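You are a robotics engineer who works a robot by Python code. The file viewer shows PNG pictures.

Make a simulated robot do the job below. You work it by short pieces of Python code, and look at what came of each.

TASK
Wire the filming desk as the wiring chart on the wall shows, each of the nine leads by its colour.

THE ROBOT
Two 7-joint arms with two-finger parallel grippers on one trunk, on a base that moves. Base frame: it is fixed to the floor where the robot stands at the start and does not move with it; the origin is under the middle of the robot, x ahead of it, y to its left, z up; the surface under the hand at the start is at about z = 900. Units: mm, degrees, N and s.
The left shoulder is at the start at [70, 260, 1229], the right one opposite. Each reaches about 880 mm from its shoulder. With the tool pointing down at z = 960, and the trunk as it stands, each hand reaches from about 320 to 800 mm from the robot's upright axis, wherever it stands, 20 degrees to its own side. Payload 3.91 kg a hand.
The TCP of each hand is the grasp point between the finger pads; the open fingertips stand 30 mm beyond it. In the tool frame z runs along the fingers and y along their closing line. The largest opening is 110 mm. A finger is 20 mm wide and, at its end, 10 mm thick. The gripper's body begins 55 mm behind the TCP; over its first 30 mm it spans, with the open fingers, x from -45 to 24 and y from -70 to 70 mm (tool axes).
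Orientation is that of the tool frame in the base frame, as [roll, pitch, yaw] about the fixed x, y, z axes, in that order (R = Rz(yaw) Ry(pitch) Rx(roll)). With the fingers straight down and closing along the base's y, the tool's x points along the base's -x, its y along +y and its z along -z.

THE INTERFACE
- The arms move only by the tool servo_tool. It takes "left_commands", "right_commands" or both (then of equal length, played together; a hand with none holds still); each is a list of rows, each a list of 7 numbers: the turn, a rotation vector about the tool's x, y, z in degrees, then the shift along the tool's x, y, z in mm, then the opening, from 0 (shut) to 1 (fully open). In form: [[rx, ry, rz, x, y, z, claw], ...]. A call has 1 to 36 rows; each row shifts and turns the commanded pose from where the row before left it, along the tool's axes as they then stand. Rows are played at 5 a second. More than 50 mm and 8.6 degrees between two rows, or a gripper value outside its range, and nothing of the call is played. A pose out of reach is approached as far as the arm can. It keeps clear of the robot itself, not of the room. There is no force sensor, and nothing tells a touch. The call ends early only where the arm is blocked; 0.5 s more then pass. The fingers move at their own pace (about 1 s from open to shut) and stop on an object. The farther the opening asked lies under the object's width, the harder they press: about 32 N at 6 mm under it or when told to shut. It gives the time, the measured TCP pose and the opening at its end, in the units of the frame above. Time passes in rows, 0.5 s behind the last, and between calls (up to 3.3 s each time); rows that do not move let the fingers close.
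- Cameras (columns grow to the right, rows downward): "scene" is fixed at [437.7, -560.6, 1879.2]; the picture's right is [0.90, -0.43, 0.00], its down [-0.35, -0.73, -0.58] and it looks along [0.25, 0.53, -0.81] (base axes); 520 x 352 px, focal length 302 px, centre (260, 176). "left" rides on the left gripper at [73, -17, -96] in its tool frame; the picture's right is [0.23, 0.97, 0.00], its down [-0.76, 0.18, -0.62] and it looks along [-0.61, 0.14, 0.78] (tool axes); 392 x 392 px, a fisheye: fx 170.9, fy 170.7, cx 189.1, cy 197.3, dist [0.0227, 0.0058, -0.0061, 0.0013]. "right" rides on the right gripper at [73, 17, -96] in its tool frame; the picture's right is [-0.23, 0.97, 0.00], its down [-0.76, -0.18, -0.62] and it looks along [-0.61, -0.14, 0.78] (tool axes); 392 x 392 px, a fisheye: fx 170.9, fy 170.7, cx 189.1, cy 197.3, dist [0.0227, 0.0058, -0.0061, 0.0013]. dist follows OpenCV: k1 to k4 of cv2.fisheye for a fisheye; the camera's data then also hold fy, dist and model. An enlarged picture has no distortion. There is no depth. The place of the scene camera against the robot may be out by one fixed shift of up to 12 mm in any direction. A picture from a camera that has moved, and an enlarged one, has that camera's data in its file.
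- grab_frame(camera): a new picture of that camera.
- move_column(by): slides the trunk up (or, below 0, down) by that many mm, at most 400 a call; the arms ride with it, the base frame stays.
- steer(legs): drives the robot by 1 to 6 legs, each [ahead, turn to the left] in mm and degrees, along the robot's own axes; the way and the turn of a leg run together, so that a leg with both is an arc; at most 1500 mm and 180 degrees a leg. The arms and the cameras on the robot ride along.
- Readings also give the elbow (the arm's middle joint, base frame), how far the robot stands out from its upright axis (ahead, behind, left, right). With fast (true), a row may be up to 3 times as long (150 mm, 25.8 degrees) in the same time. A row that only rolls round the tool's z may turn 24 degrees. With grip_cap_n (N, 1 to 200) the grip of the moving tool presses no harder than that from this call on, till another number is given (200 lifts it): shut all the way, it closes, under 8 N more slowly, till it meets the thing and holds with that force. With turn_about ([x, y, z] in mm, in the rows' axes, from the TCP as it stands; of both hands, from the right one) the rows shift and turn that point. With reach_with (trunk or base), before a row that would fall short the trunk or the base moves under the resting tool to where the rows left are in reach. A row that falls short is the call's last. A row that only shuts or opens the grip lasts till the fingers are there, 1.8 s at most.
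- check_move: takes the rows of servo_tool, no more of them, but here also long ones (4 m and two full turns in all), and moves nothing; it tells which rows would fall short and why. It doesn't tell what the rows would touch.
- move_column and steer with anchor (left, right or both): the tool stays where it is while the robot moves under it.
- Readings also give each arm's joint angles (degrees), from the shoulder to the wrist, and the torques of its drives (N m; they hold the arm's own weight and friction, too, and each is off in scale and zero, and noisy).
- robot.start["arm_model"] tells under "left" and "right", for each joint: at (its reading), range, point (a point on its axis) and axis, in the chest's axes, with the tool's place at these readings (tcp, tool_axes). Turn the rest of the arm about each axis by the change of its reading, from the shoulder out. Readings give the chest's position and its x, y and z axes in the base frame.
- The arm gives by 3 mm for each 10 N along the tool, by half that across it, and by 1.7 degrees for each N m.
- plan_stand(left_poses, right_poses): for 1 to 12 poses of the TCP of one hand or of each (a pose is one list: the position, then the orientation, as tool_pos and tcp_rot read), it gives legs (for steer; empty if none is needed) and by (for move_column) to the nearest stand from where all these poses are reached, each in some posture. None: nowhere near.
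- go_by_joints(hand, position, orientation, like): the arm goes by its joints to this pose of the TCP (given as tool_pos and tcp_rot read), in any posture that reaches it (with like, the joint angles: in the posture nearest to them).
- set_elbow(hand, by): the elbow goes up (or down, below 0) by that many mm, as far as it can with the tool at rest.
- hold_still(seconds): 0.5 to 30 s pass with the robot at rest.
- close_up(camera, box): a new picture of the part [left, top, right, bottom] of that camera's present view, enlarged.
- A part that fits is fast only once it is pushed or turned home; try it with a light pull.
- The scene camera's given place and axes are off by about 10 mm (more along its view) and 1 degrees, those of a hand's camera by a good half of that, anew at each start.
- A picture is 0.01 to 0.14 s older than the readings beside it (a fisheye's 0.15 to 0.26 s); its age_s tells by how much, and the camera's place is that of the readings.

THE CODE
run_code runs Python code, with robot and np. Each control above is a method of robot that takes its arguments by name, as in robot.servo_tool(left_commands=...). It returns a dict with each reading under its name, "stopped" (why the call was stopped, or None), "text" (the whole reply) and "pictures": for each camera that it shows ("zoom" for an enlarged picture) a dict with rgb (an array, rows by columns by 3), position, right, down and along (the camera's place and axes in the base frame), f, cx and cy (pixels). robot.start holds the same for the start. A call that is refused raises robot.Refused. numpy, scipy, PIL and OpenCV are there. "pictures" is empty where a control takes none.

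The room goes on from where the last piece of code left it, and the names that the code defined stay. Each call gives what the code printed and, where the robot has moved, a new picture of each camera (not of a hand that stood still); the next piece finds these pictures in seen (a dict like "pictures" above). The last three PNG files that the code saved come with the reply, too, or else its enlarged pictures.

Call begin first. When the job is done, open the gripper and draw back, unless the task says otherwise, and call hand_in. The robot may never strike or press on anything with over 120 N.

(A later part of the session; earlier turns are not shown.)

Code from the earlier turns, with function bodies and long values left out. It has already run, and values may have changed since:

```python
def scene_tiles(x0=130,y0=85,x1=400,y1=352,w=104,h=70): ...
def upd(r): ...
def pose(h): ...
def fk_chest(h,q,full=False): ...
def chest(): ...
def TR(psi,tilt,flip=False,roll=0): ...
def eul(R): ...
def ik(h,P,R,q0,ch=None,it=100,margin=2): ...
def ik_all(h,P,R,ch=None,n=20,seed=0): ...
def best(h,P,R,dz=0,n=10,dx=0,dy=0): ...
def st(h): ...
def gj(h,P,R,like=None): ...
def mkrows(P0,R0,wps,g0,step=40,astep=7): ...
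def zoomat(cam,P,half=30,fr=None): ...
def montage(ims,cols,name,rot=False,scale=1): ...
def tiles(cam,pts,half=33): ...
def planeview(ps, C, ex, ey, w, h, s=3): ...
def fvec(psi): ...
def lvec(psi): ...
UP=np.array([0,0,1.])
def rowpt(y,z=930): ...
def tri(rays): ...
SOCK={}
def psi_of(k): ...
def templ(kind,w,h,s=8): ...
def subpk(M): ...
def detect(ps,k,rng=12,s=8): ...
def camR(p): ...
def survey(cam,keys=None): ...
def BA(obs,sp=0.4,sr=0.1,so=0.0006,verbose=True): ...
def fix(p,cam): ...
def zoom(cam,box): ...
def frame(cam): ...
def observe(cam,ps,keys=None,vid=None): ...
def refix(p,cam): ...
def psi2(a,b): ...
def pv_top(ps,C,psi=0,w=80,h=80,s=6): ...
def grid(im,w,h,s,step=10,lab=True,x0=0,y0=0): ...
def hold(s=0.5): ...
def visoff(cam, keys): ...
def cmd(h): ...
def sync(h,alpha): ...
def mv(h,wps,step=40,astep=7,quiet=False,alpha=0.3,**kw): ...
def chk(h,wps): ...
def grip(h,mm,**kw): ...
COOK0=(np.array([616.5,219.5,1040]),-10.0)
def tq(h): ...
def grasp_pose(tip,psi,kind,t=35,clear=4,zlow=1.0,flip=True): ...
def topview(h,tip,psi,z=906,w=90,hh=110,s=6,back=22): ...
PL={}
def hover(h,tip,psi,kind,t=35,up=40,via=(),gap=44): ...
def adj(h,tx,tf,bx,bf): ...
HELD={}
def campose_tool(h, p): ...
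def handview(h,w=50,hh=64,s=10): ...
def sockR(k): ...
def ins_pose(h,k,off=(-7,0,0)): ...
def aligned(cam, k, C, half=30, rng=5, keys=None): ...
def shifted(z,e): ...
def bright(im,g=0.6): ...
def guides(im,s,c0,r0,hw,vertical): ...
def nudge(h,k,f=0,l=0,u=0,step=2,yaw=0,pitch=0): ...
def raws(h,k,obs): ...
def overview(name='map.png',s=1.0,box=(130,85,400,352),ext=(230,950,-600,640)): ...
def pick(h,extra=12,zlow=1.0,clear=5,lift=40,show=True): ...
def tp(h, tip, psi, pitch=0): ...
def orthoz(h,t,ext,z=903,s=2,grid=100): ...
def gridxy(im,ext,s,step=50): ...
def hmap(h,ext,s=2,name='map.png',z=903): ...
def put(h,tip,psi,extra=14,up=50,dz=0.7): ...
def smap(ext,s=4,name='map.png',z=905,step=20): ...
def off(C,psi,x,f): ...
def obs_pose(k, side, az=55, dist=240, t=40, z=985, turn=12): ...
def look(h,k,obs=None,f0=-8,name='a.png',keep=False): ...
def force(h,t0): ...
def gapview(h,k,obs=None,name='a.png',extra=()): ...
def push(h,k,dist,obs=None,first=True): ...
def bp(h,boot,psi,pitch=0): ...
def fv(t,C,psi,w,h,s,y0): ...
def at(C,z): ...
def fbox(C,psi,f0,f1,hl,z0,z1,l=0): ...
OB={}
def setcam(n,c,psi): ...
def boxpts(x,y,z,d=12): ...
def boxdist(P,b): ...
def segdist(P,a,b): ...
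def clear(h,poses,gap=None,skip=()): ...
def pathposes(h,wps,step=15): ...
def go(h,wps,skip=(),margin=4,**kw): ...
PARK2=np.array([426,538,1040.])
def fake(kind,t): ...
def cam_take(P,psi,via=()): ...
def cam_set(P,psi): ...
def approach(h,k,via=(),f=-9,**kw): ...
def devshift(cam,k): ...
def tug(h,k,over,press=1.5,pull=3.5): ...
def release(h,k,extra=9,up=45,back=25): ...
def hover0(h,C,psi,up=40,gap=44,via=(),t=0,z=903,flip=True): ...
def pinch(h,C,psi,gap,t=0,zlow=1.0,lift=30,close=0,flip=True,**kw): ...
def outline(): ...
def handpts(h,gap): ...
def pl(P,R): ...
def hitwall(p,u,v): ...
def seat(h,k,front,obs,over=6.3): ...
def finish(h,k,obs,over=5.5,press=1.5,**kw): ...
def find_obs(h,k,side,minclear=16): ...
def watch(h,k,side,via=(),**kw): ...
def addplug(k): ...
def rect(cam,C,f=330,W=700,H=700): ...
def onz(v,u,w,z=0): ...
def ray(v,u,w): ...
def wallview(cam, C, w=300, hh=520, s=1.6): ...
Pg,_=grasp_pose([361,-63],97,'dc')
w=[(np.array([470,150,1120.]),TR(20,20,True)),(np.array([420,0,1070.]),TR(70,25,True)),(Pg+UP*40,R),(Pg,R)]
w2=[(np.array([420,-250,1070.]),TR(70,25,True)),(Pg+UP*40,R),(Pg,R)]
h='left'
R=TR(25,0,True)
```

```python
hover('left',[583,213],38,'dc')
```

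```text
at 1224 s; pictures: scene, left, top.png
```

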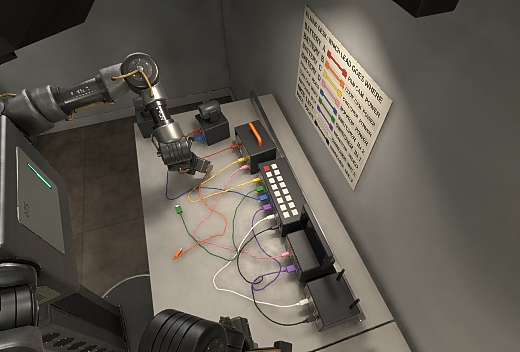

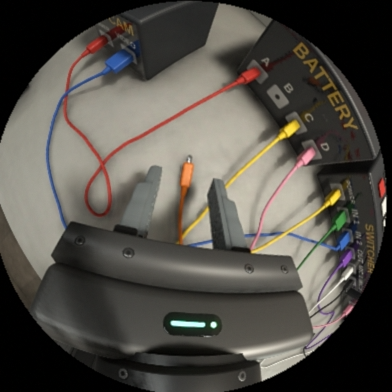

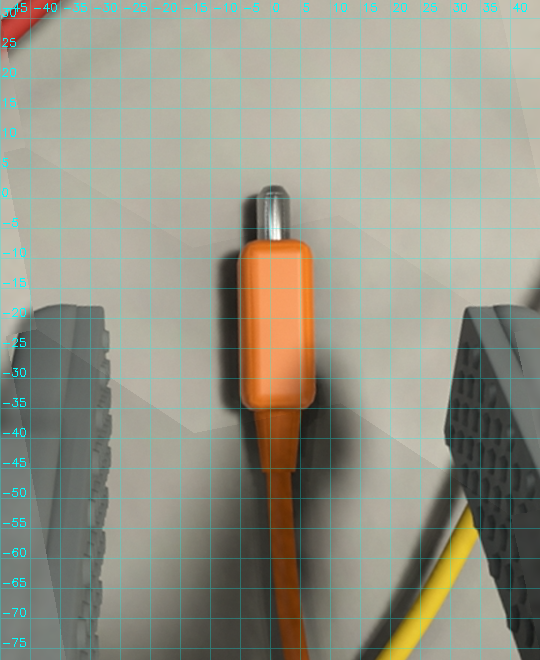

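```python
h='left'
adj(h,0.6,2.1,1.5,-45)
pick(h,extra=10,clear=5.5,show=False,lift=55)
approach(h,'bB',via=[bp(h,[575,200,985],5)])
watch('right','bB',-1,via=[(np.array([480,-250,1200.]),TR(20,20,True))])
o=look('left','bB','right')
```

```text
picked; err at grasp [ 0.14  0.64 -0.91] gap 11.0
watch from [593.11 -62.6  980.  ] [-179.99999999999997, -54.999999999999986, 45.99430783592401]
left det shift [ 0.61 -0.25  0.18] scores 0.93 0.93 cam at [-38.  15. 154.] 
right det shift [ 0.24 -0.37 -0.53] scores 0.52 0.96 cam at [-118. -299.  154.] u_true=u_seen+-0.52*l
at 1238 s; pictures: scene, right, left, a.png
```

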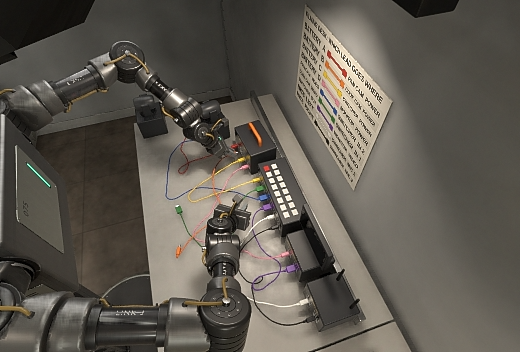

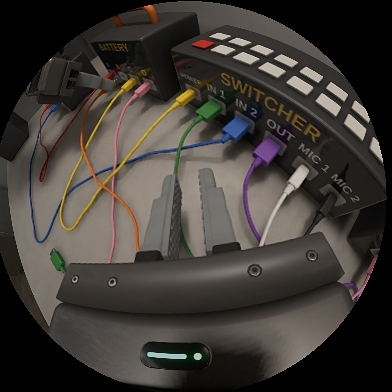

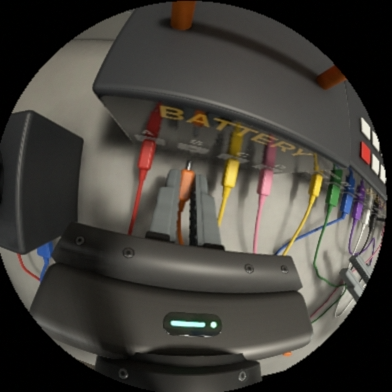

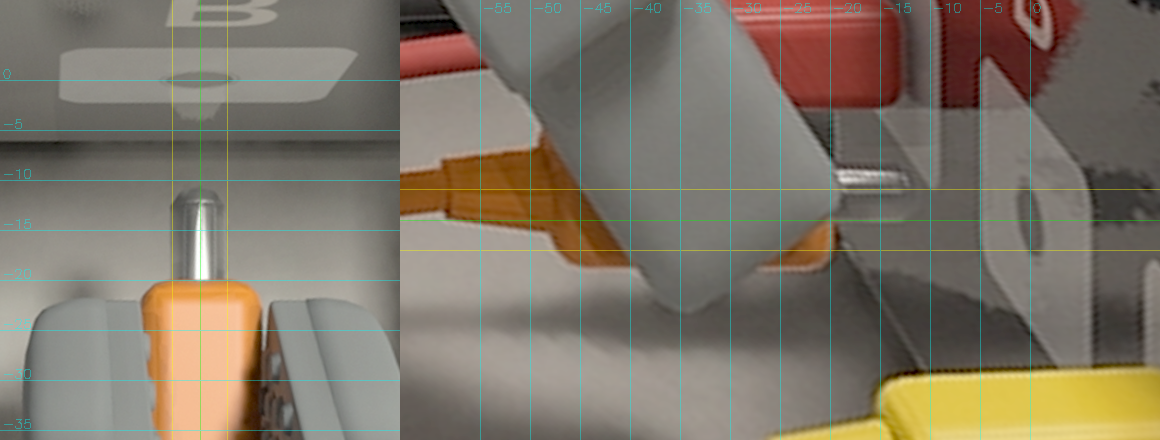

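```python
nudge('left','bB',f=6,l=-0.2,u=-2.3)
o=look('left','bB','right')
```

```text
left raw shift [0.47 0.22 0.08] scores 0.85 0.76 cam at [-33.  14. 151.] 
right det shift [ 0.34 -0.24 -0.2 ] scores 0.45 0.94 cam at [-118. -299.  154.] u_true=u_seen+-0.52*l
at 1240 s; pictures: scene, left, a.png
```

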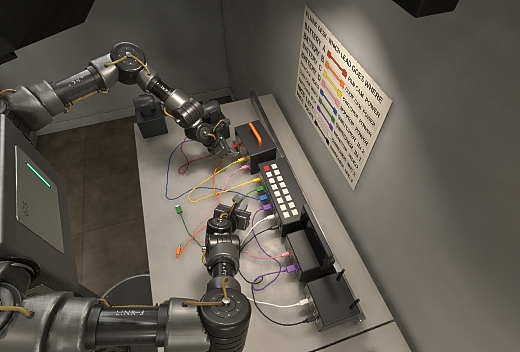

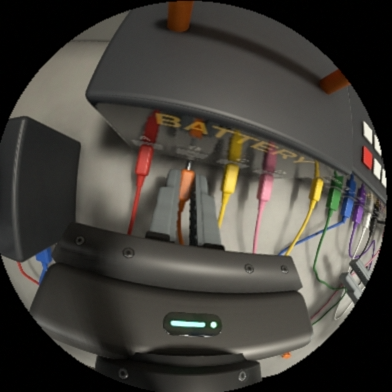

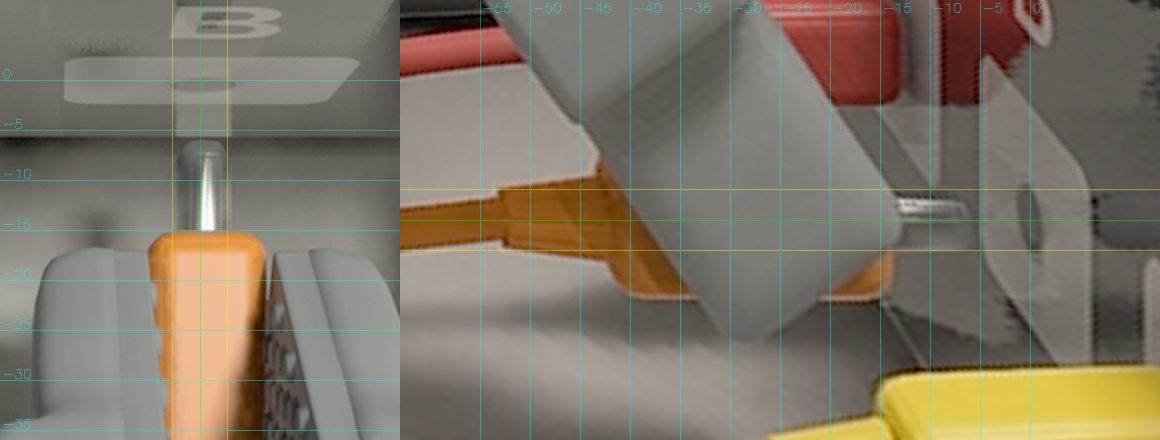

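```python
nudge('left','bB',l=0.4,u=0.2)
seat('left','bB',14.6,'right')
```

```text
left at [682.1 203.5 962.7] err [-4.19 -0.03 -0.59] rot err [ 0.16  0.56 -0.01] gap 10.7
lag [-4.18 -0.28 -0.59] force [ 8.8  -0.6   0.39]
left at [684.6 203.9 963.2] err [-4.68  0.47 -0.09] rot err [0.08 0.57 0.03] gap 10.7
lag [-4.6   0.31 -0.09] force [11.99 -0.51  0.14]
at 1245 s; pictures: scene, left, a.png
```

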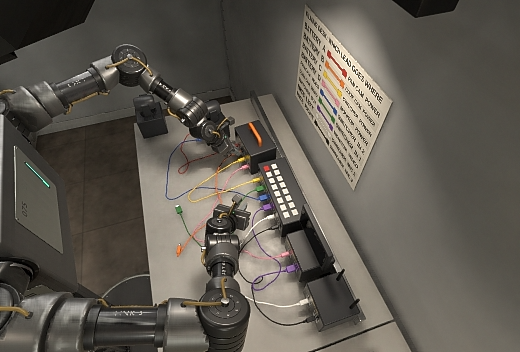

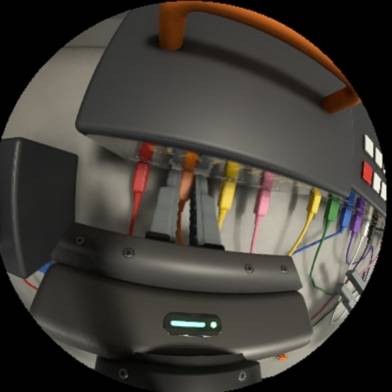

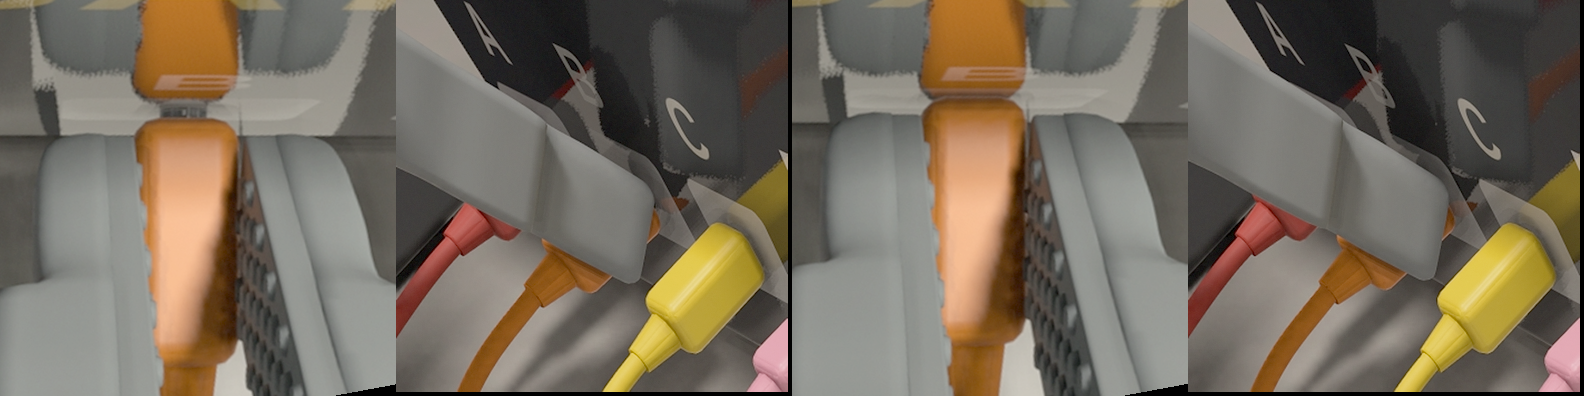

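```python
finish('left','bB','right',over=5.4,press=2,extra=9); addplug('bB')
```

```text
left at [684.8 203.9 963.3] err [-6.48  0.54  0.01] rot err [ 0.26  0.86 -0.05] gap 10.7
press [17.61 -0.52  0.1 ] pull [-8.02 -1.11  1.66]
near [(7.5, 'finger', 'bat', 0), (12.8, 'finger', 'plug_bA', 0)]
at 1252 s; pictures: scene, left, a.png
```

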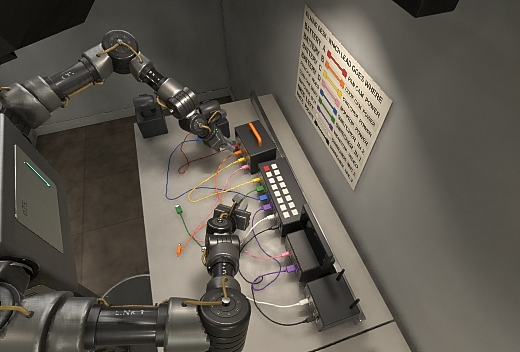

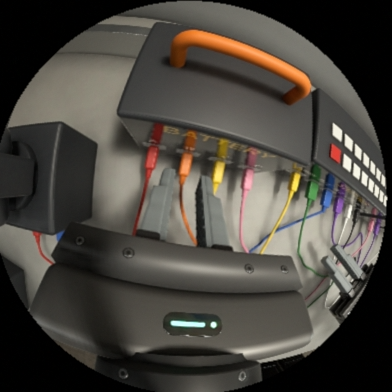

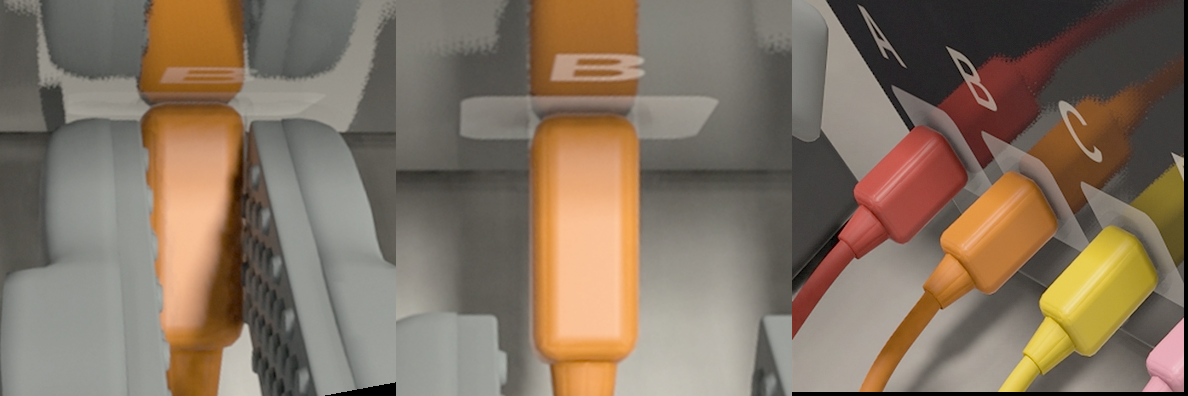

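```python
P,R=cmd('right'); go('right',[(P+UP*80,R),(np.array([470,-300,1180.]),TR(10,20,True)),(np.array([430,-500,1200.]),TR(-30,10,True))])
P,R=cmd('left'); go('left',[(P+UP*70-fvec(0)*40,R),(np.array([500,200,1150.]),TR(0,0,True),1.0)]); hold()
print(COOK0,PARK2)
hmap('left',(300,760,-200,480),2,z=903)
```

```text
(array([ 616.5,  219.5, 1040. ]), -10.0) [ 426.  538. 1040.]
at 1259 s; pictures: scene, right, left, map.png
```

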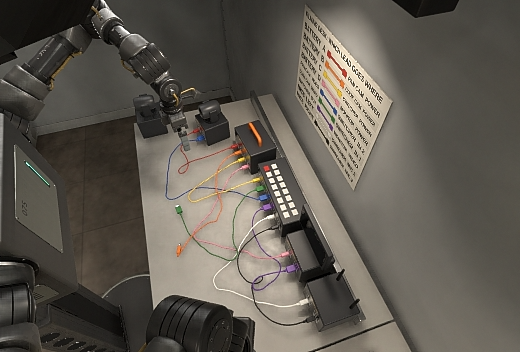

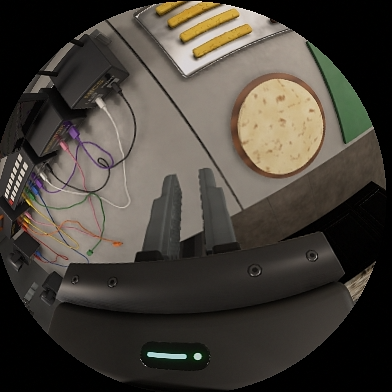

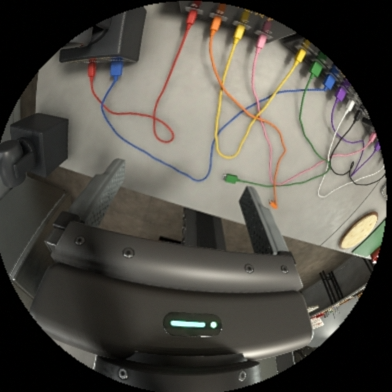

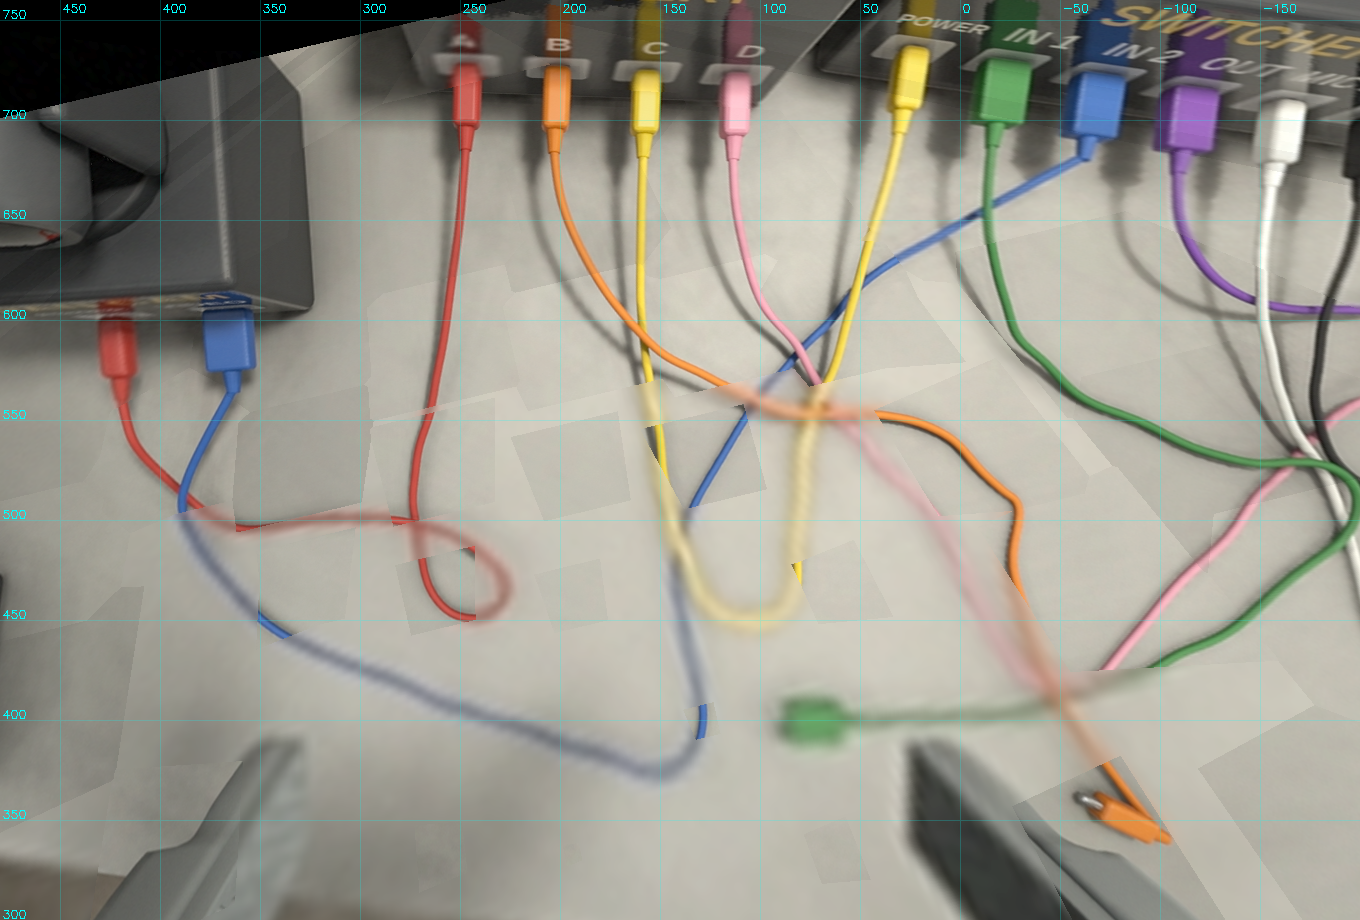

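```python
hover0('left',[451,245],-90,gap=40,via=[(np.array([470,230,1060.]),TR(-50,0,True),40/110)],z=902)
```

```text
at 1263 s; pictures: scene, left, top.png
```

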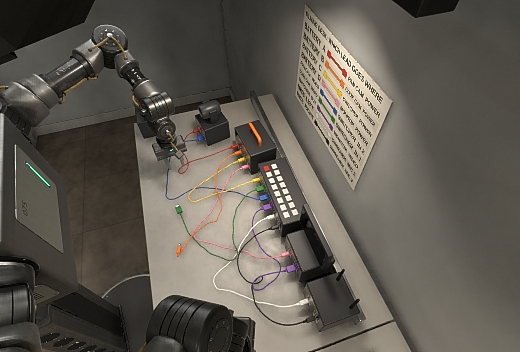

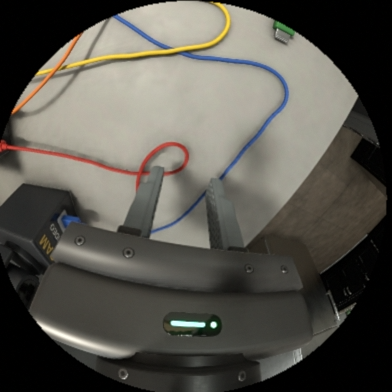

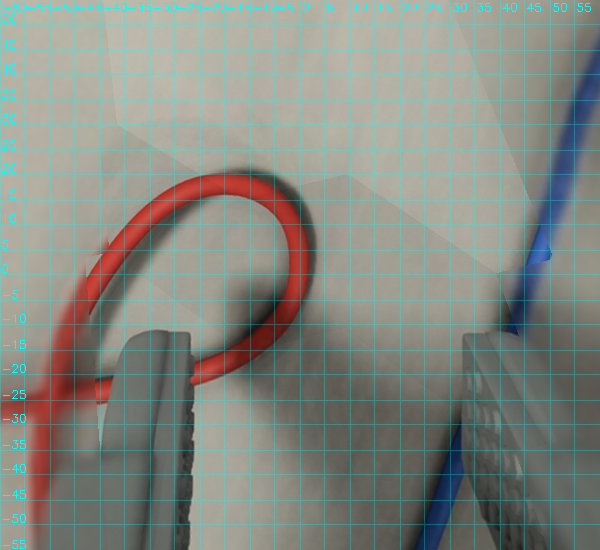

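```python
h='left'
pinch(h,off([451,245],-90,-1,1.5),-90,16,zlow=0.7,lift=25)
R=TR(-115,0,True)
go(h,[(np.array([445,310,965.]),TR(-100,0,True)),(np.array([425,365,955.]),R),(np.array([422,368,933.]),R,None,6)],step=15); hold()
grip(h,16); hold()
go(h,[(np.array([422,368,960.]),R,None,8),(np.array([440,340,1060.]),TR(-80,0,True)),(np.array([520,260,1130.]),TR(0,0,True),1.0)]); hold()
hmap('left',(340,740,60,480),2.4,z=903)
```

```text
gap 2.8
at 1278 s; pictures: scene, left, map.png
```

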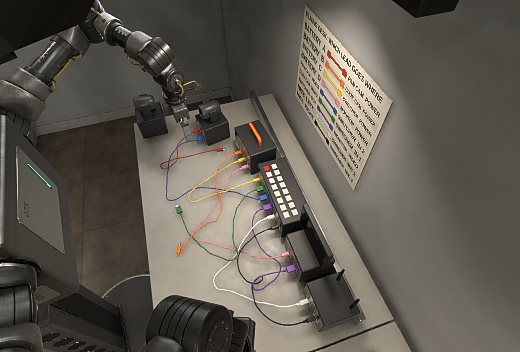

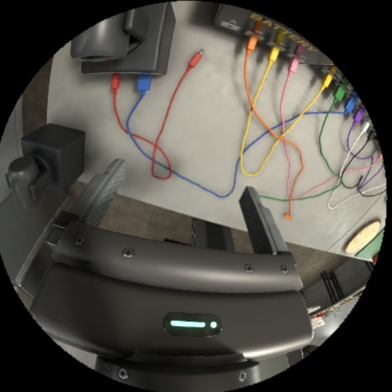

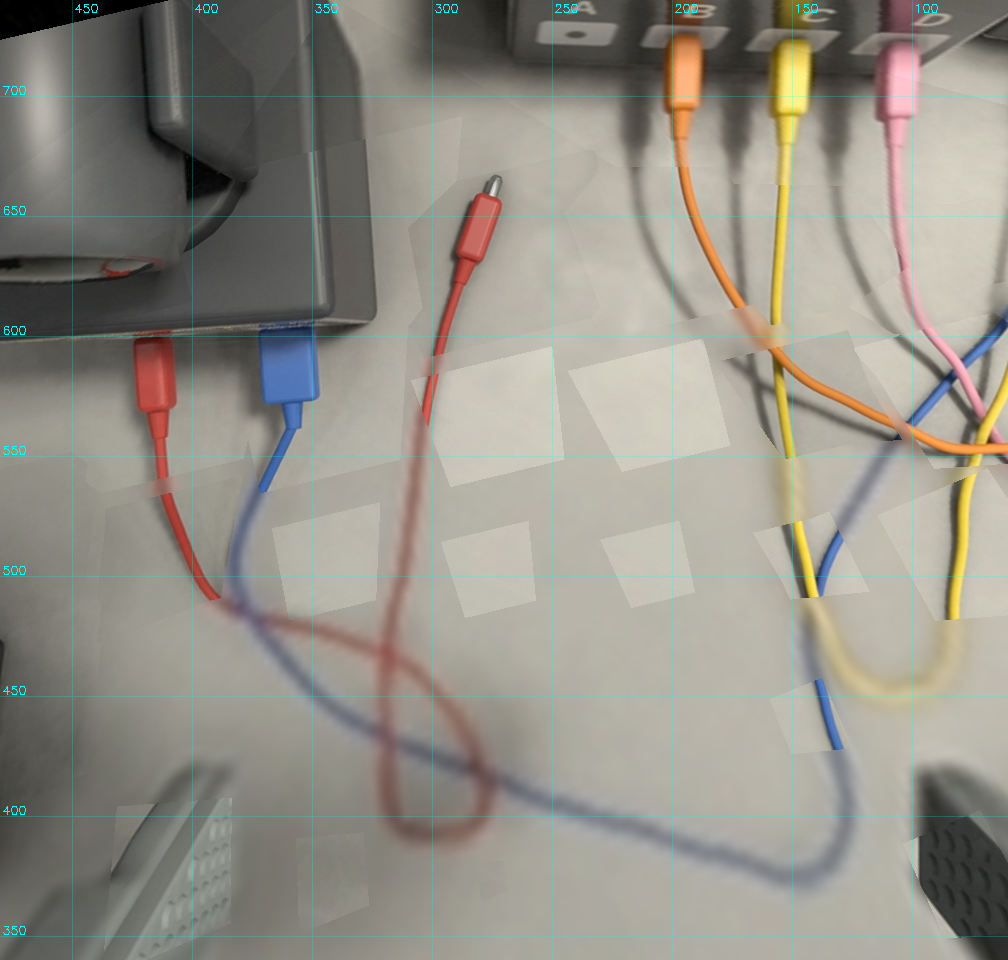

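```python
OB.pop('plug_bA')
for k in ['bA']:
    t=tiles('left',[SOCK[k]]); X,sc,sc2=detect(t,k); print(k,(X-SOCK[k]).round(1),sc,sc2)
hover0('left',[560,303],-8,gap=36,t=25,via=[(np.array([520,290,1060.]),TR(-8,20,True),36/110)],z=902)
```

```text
bA [ 0.   1.  -2.5] 0.9464503 0.96730906
TOO CLOSE [(-0.3, 'finger', 'plug_pV', 12), (15.0, 'cam', 'panhead', 12), (21.8, 'finger', 'plug_pP', 12), (22.7, 'finger', 'pan', 12)] 13 [547.44 304.76 972.42]
Traceback (most recent call last):
  File "code226", line 4, in <module>
    hover0('left',[560,303],-8,gap=36,t=25,via=[(np.array([520,290,1060.]),TR(-8,20,True),36/110)],z=902)
    ~~~~~~^^^^^^^^^^^^^^^^^^^^^^^^^^^^^^^^^^^^^^^^^^^^^^^^^^^^^^^^^^^^^^^^^^^^^^^^^^^^^^^^^^^^^^^^^^^^^^^
  File "code80", line 4, in hover0
    go(h,list(via)+[(P,R,gap/110)]); hold()
    ~~^^^^^^^^^^^^^^^^^^^^^^^^^^^^^
  File "code72", line 47, in go
    if cl[0][0]<margin: print('TOO CLOSE',cl[:4],len(pp),pp[cl[0][3]][0]); raise RuntimeError('clearance')
                                                                           ^^^^^^^^^^^^^^^^^^^^^^^^^^^^^^^
RuntimeError: clearance
at 1278 s; pictures: scene, 4013_zoom.png
```

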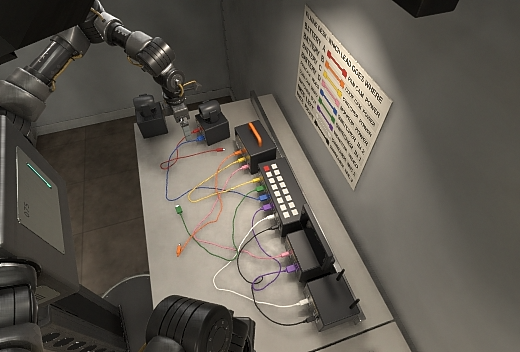

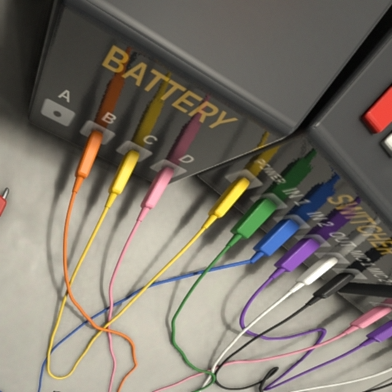

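```python
go('left',[(np.array([520,285,1060.]),TR(-8,20,True),20/110)]); hold()
hover0('left',[555,303],-8,gap=20,t=25,z=902)
```

```text
at 1282 s; pictures: scene, left, top.png
```

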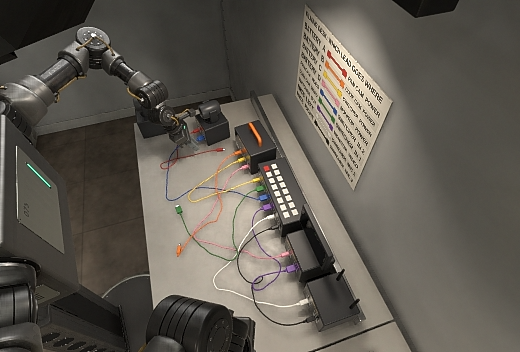

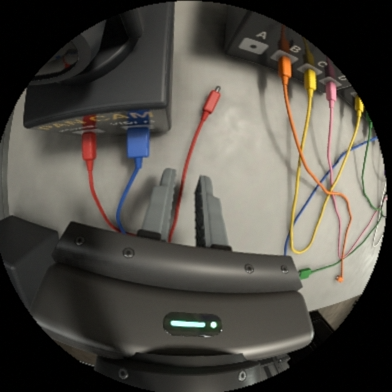

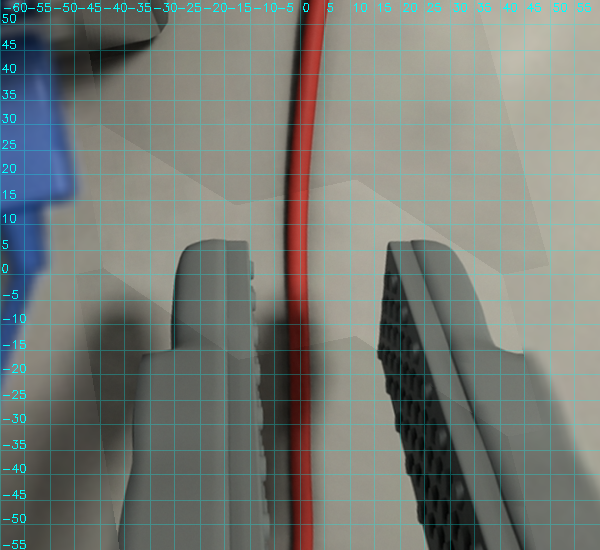

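```python
h='left'
P,R=pinch(h,[555,303],-8,18,t=25,zlow=0.3,lift=3)
R2=TR(2,25,True); P2=np.array([535,258,P[2]+R[2,2]*30+3])-R2[:,2]*30
go(h,[(P2,R2)],step=8,alpha=0); hold(); grip(h,20); hold()
go(h,[(P2+UP*30,R2,None,10),(P2+UP*70+fvec(0)*30,R2,44/110)]); hold()
hmap(h,(480,740,180,400),3.5,z=905)
```

```text
near [(11.5, 'finger', 'plug_pV', 1), (14.4, 'cam', 'panhead', 0)]
near [(8.9, 'finger', 'plug_pV', 2), (14.5, 'cam', 'panhead', 0)]
gap 2.3
at 1292 s; pictures: scene, left, map.png
```

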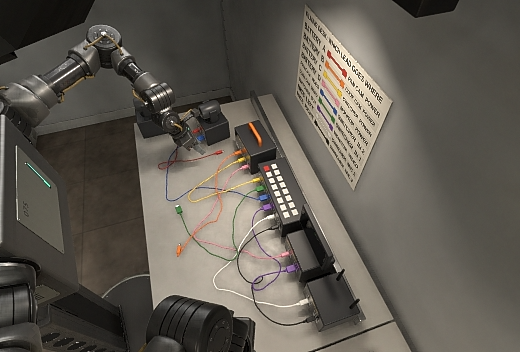

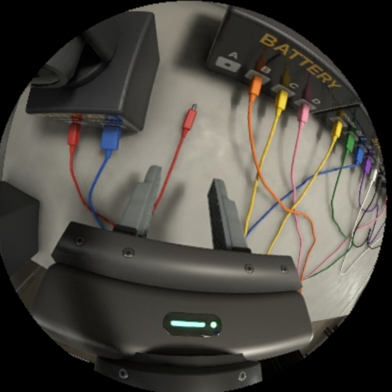

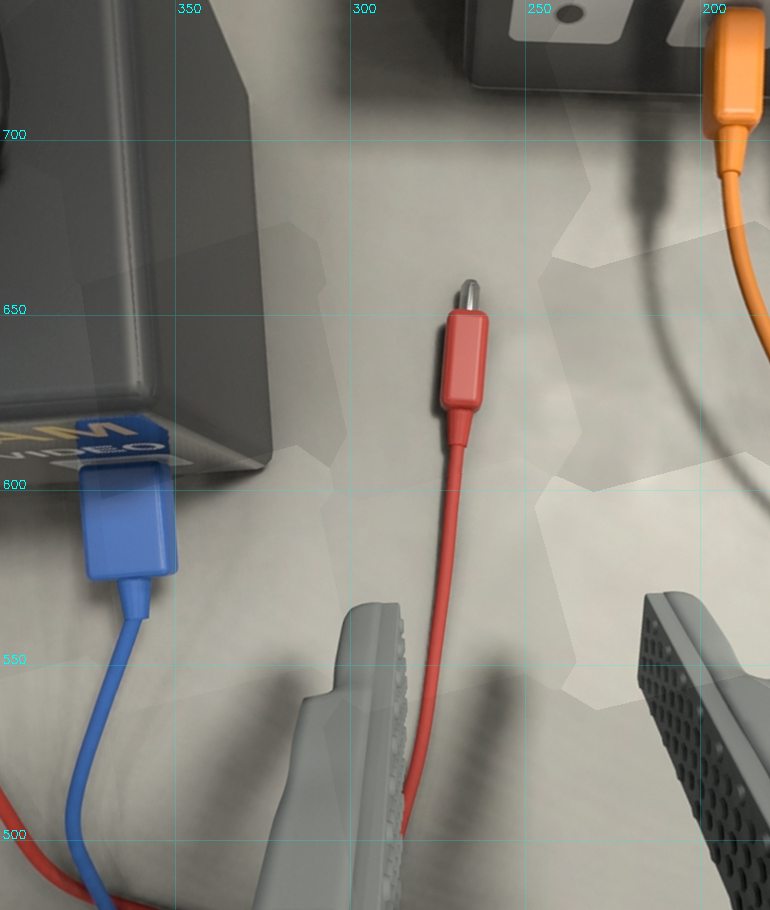

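```python
P,R=grasp_pose([660,265.5],-4.5,'dc',35,5.5); print(clear('left',[(P,R),(P+UP*20,R),(P+UP*40,R)],24)[:4])
hover('left',[660,265.5],-4.5,'dc',gap=40)
```

```text
[(-7.1, 'body', 'pan', 0), (15.5, 'body', 'plug_pV', 0), (17.5, 'body', 'panhead', 1), (21.6, 'finger', 'pan', 0)]
near [(11.3, 'finger', 'pan', 4), (18.0, 'body', 'panhead', 4)]
at 1294 s; pictures: scene, left, top.png
```

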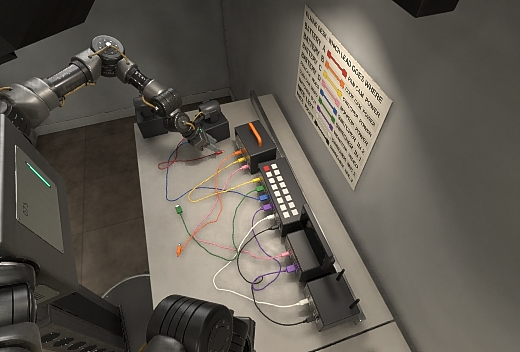

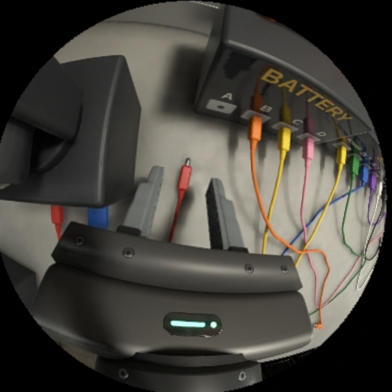

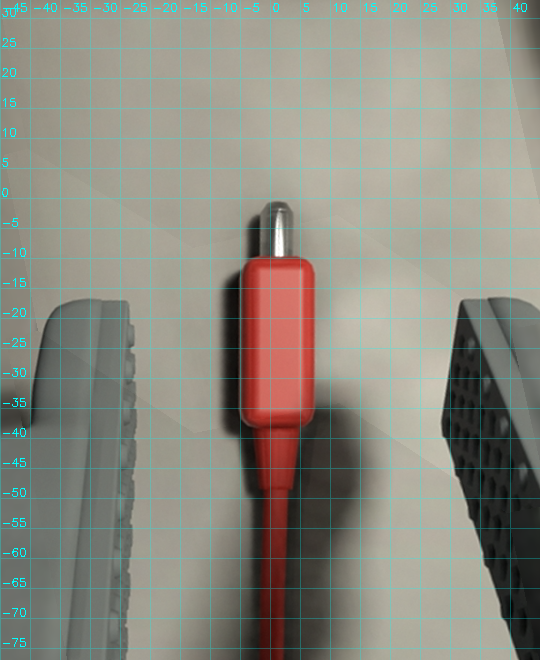

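```python
adj('left',1.2,-0.6,0.9,-48); p=PL['left']; print(p)
for t in (35,40,45,50,55):
    P,R=grasp_pose(p['tip'],p['psi'],'dc',t,5.5); c=clear('left',[(P,R),(P+UP*10,R),(P+UP*25,R),(P+UP*50,R)],24)[:3]
    HELD['left']=fake('dc',t); c2=clear('left',[ins_pose('left','bA',(-28,0,6)),ins_pose('left','bA',(-9,0,0)),ins_pose('left','bA',(9,0,0))],22)[:3]; HELD.pop('left')
    print(t,c,'\n   ',c2)
```

```text
{'tip': array([659.31, 264.35]), 'psi': np.float64(-4.862626673962514), 'kind': 'dc', 't': 35}
35 [(-6.2, 'body', 'pan', 0), (15.8, 'body', 'plug_pV', 0), (18.4, 'body', 'panhead', 1)] 
    [(5.0, 'finger', 'bat', 2), (12.4, 'finger', 'plug_bB', 1), (15.2, 'body', 'pan', 0)]
40 [(-3.0, 'body', 'pan', 0), (10.9, 'body', 'plug_pV', 0), (18.5, 'body', 'panhead', 2)] 
    [(5.0, 'finger', 'bat', 2), (11.3, 'finger', 'plug_bB', 2), (15.2, 'body', 'pan', 1)]
45 [(3.2, 'body', 'pan', 0), (7.3, 'body', 'plug_pV', 0), (20.2, 'body', 'panhead', 2)] 
    [(5.0, 'finger', 'bat', 2), (10.0, 'finger', 'plug_bB', 2), (15.1, 'body', 'pan', 2)]
50 [(5.9, 'body', 'plug_pV', 0), (9.0, 'body', 'pan', 0), (22.4, 'finger', 'pan', 0)] 
    [(5.0, 'finger', 'bat', 2), (8.9, 'finger', 'plug_bB', 2), (15.1, 'body', 'pan', 0)]
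55 [(6.0, 'body', 'plug_pV', 0), (14.3, 'body', 'pan', 0), (20.3, 'body', 'desk', 0)] 
    [(5.0, 'finger', 'bat', 2), (7.9, 'finger', 'plug_bB', 2), (15.1, 'body', 'pan', 2)]
at 1294 s; pictures: none, as the robot has not moved
```

```python
h='left'; PL[h]['t']=47
P,R=grasp_pose(p['tip'],p['psi'],'dc',47,5.5); go(h,[(P+UP*50-fvec(0)*5,R,24/110)],step=10)
pick(h,extra=10,clear=5.5,show=False,lift=25)
approach(h,'bA',via=[tp(h,[660,248,945],-2)])
watch('right','bA',-1,via=[(np.array([480,-250,1200.]),TR(20,20,True))])
o=look('left','bA','right')
```

```text
near [(6.4, 'body', 'pan', 1), (21.3, 'body', 'panhead', 1)]
picked; err at grasp [-0.7  -1.12  1.03] gap 11.0
watch from [594.68 -22.21 980.  ] [-179.99999999999997, -54.999999999999986, 45.99430783592401]
left det shift [-0.66 -0.18 -0.28] scores 0.97 0.98 cam at [-69.  16. 152.] 
right raw shift [ 0.53 -0.15  0.11] scores 0.59 0.84 cam at [-118. -301.  154.] u_true=u_seen+-0.51*l
at 1309 s; pictures: scene, right, left, a.png
```

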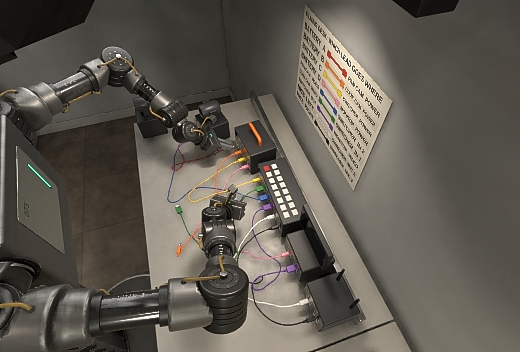

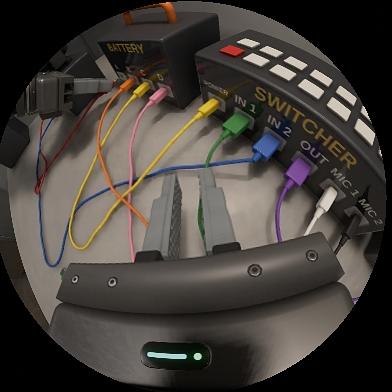

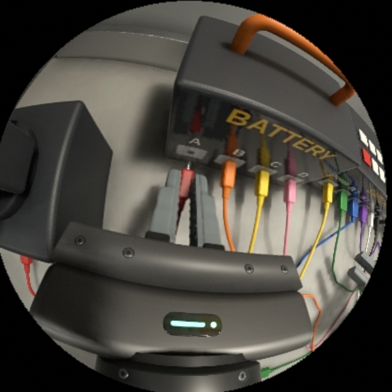

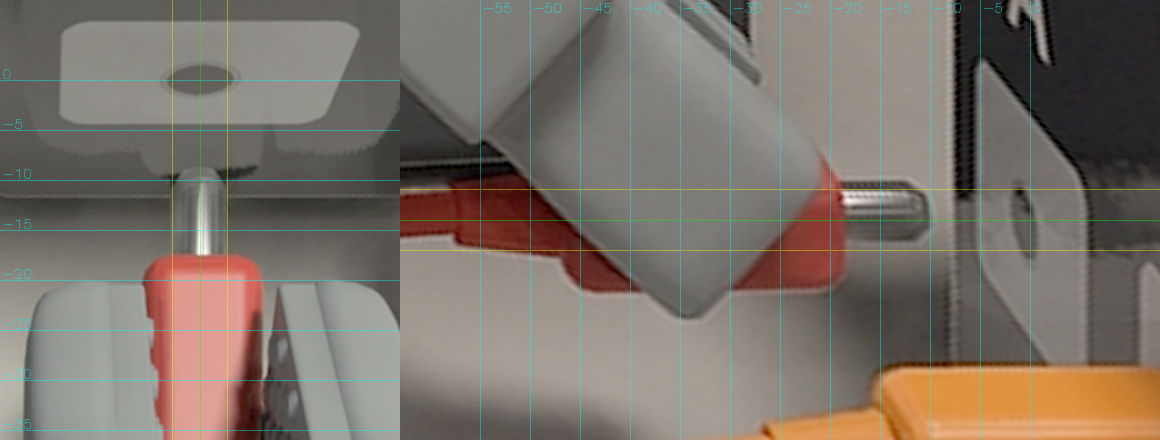

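```python
nudge('left','bA',f=4.5,l=0.2,u=-1.1)
o=look('left','bA','right')
```

```text
left det shift [ 0.27 -0.16  0.13] scores 0.92 0.96 cam at [-65.  16. 152.] 
right raw shift [0.24 0.09 0.36] scores 0.52 0.83 cam at [-118. -301.  154.] u_true=u_seen+-0.51*l
at 1310 s; pictures: scene, left, a.png
```

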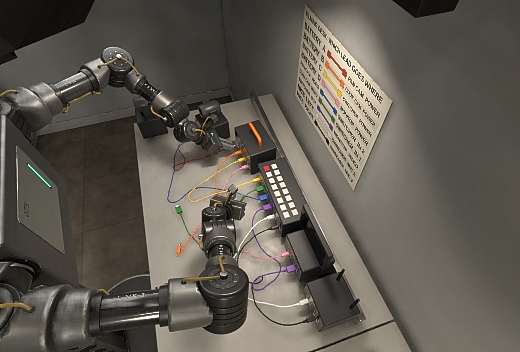

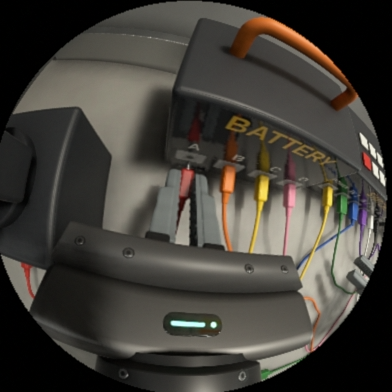

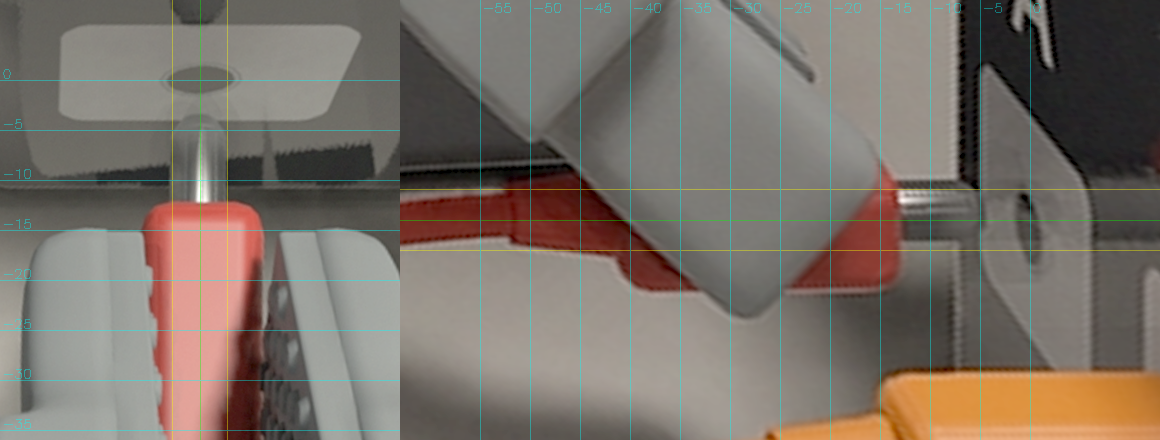

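```python
nudge('left','bA',u=-1.7)
o=look('left','bA','right'); print(pose('left')[0]-cmd('left')[0])
```

```text
left det shift [-0.32  0.29 -0.17] scores 0.94 0.96 cam at [-65.  16. 151.] 
right det shift [0.35 0.18 0.63] scores 0.54 0.87 cam at [-118. -301.  154.] u_true=u_seen+-0.51*l
[-1.07  1.19  1.52]
at 1311 s; pictures: scene, a.png
```

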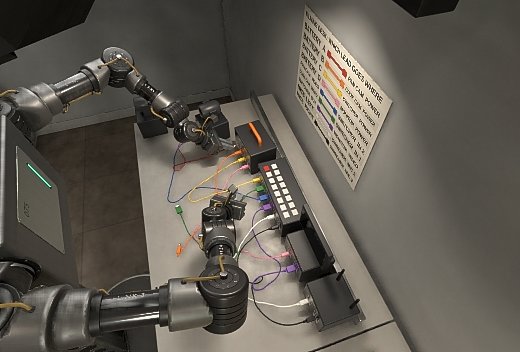

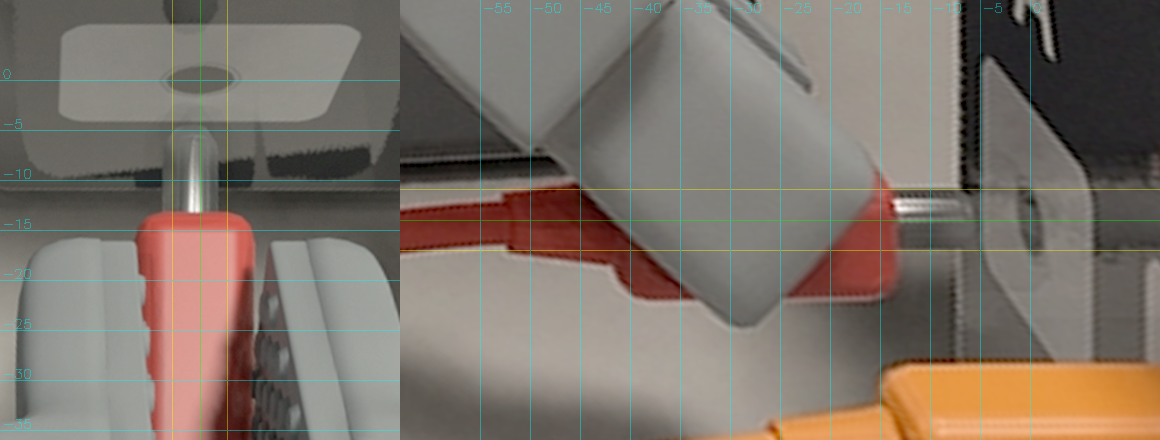

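```python
nudge('left','bA',l=-0.6,u=0.2)
seat('left','bA',13.3,'right')
```

```text
left at [675.  244.3 961.1] err [-6.64  1.07  1.22] rot err [-0.01  0.5  -0.16] gap 11.0
lag [-6.68  0.83  1.32] force [11.78  0.45 -1.47]
left at [679.  243.9 962.1] err [-5.64  0.77  2.22] rot err [-0.01  0.5  -0.16] gap 11.0
lag [-5.66  0.57  2.22] force [10.65  0.3  -1.47]
at 1316 s; pictures: scene, left, a.png
```

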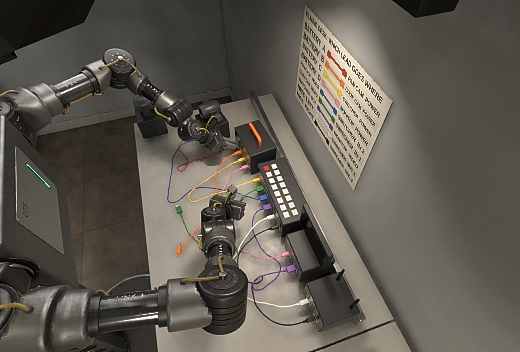

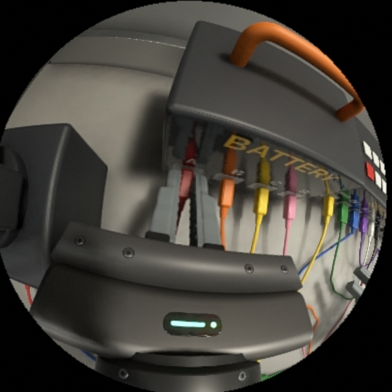

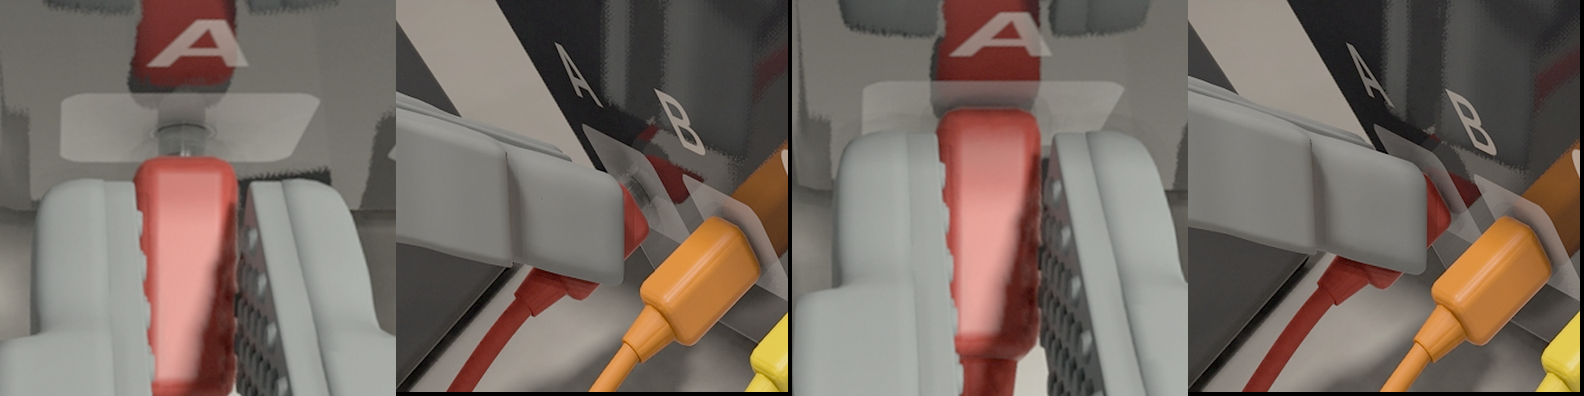

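```python
finish('left','bA','right',over=5.4,press=2.2,extra=9); addplug('bA')
```

```text
left at [679.  243.8 962.1] err [-7.84  0.75  2.22] rot err [ 0.05  0.3  -0.18] gap 11.0
press [14.28 -0.53 -3.49] pull [-7.26 -0.15 -1.09]
near [(10.1, 'finger', 'bat', 0), (12.4, 'finger', 'plug_bB', 0)]
at 1324 s; pictures: scene, left, a.png
```

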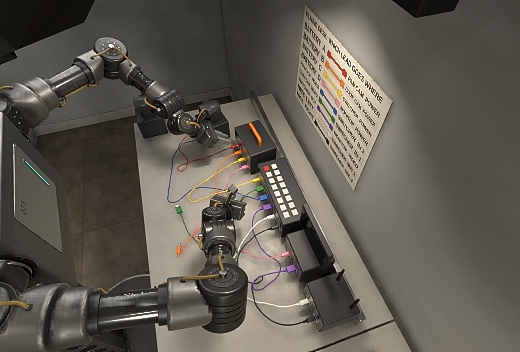

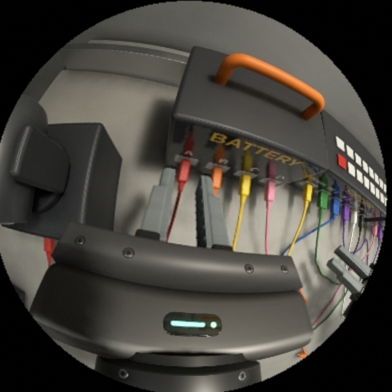

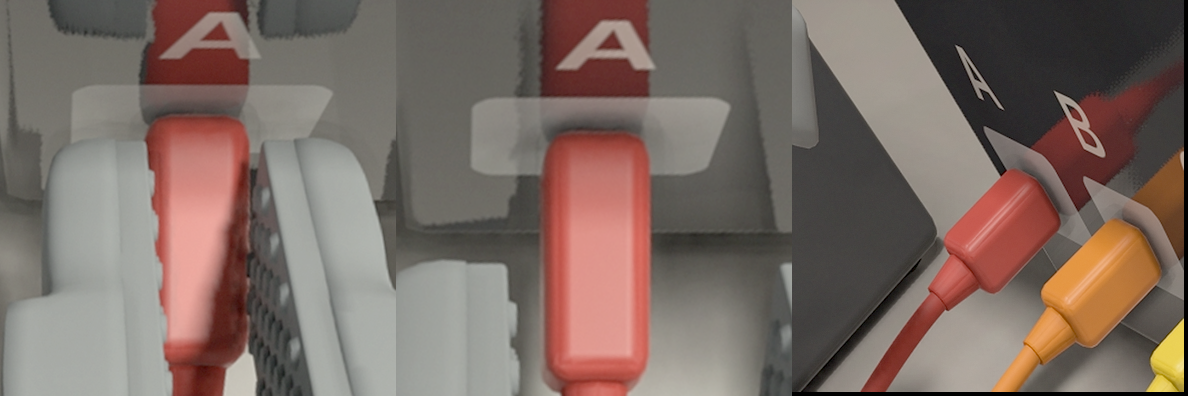

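```python
P,R=cmd('right'); go('right',[(P+UP*80,R),(np.array([470,-300,1180.]),TR(10,20,True))])
P,R=cmd('left'); go('left',[(P+UP*70-fvec(0)*40,R),(np.array([510,250,1130.]),TR(0,0,True),1.0)]); hold()
hmap('left',(340,740,60,480),2.4,z=903)
```

```text
near [(6.8, 'finger', 'pan', 0), (20.7, 'finger', 'panyoke', 0)]
at 1329 s; pictures: scene, right, left, map.png
```

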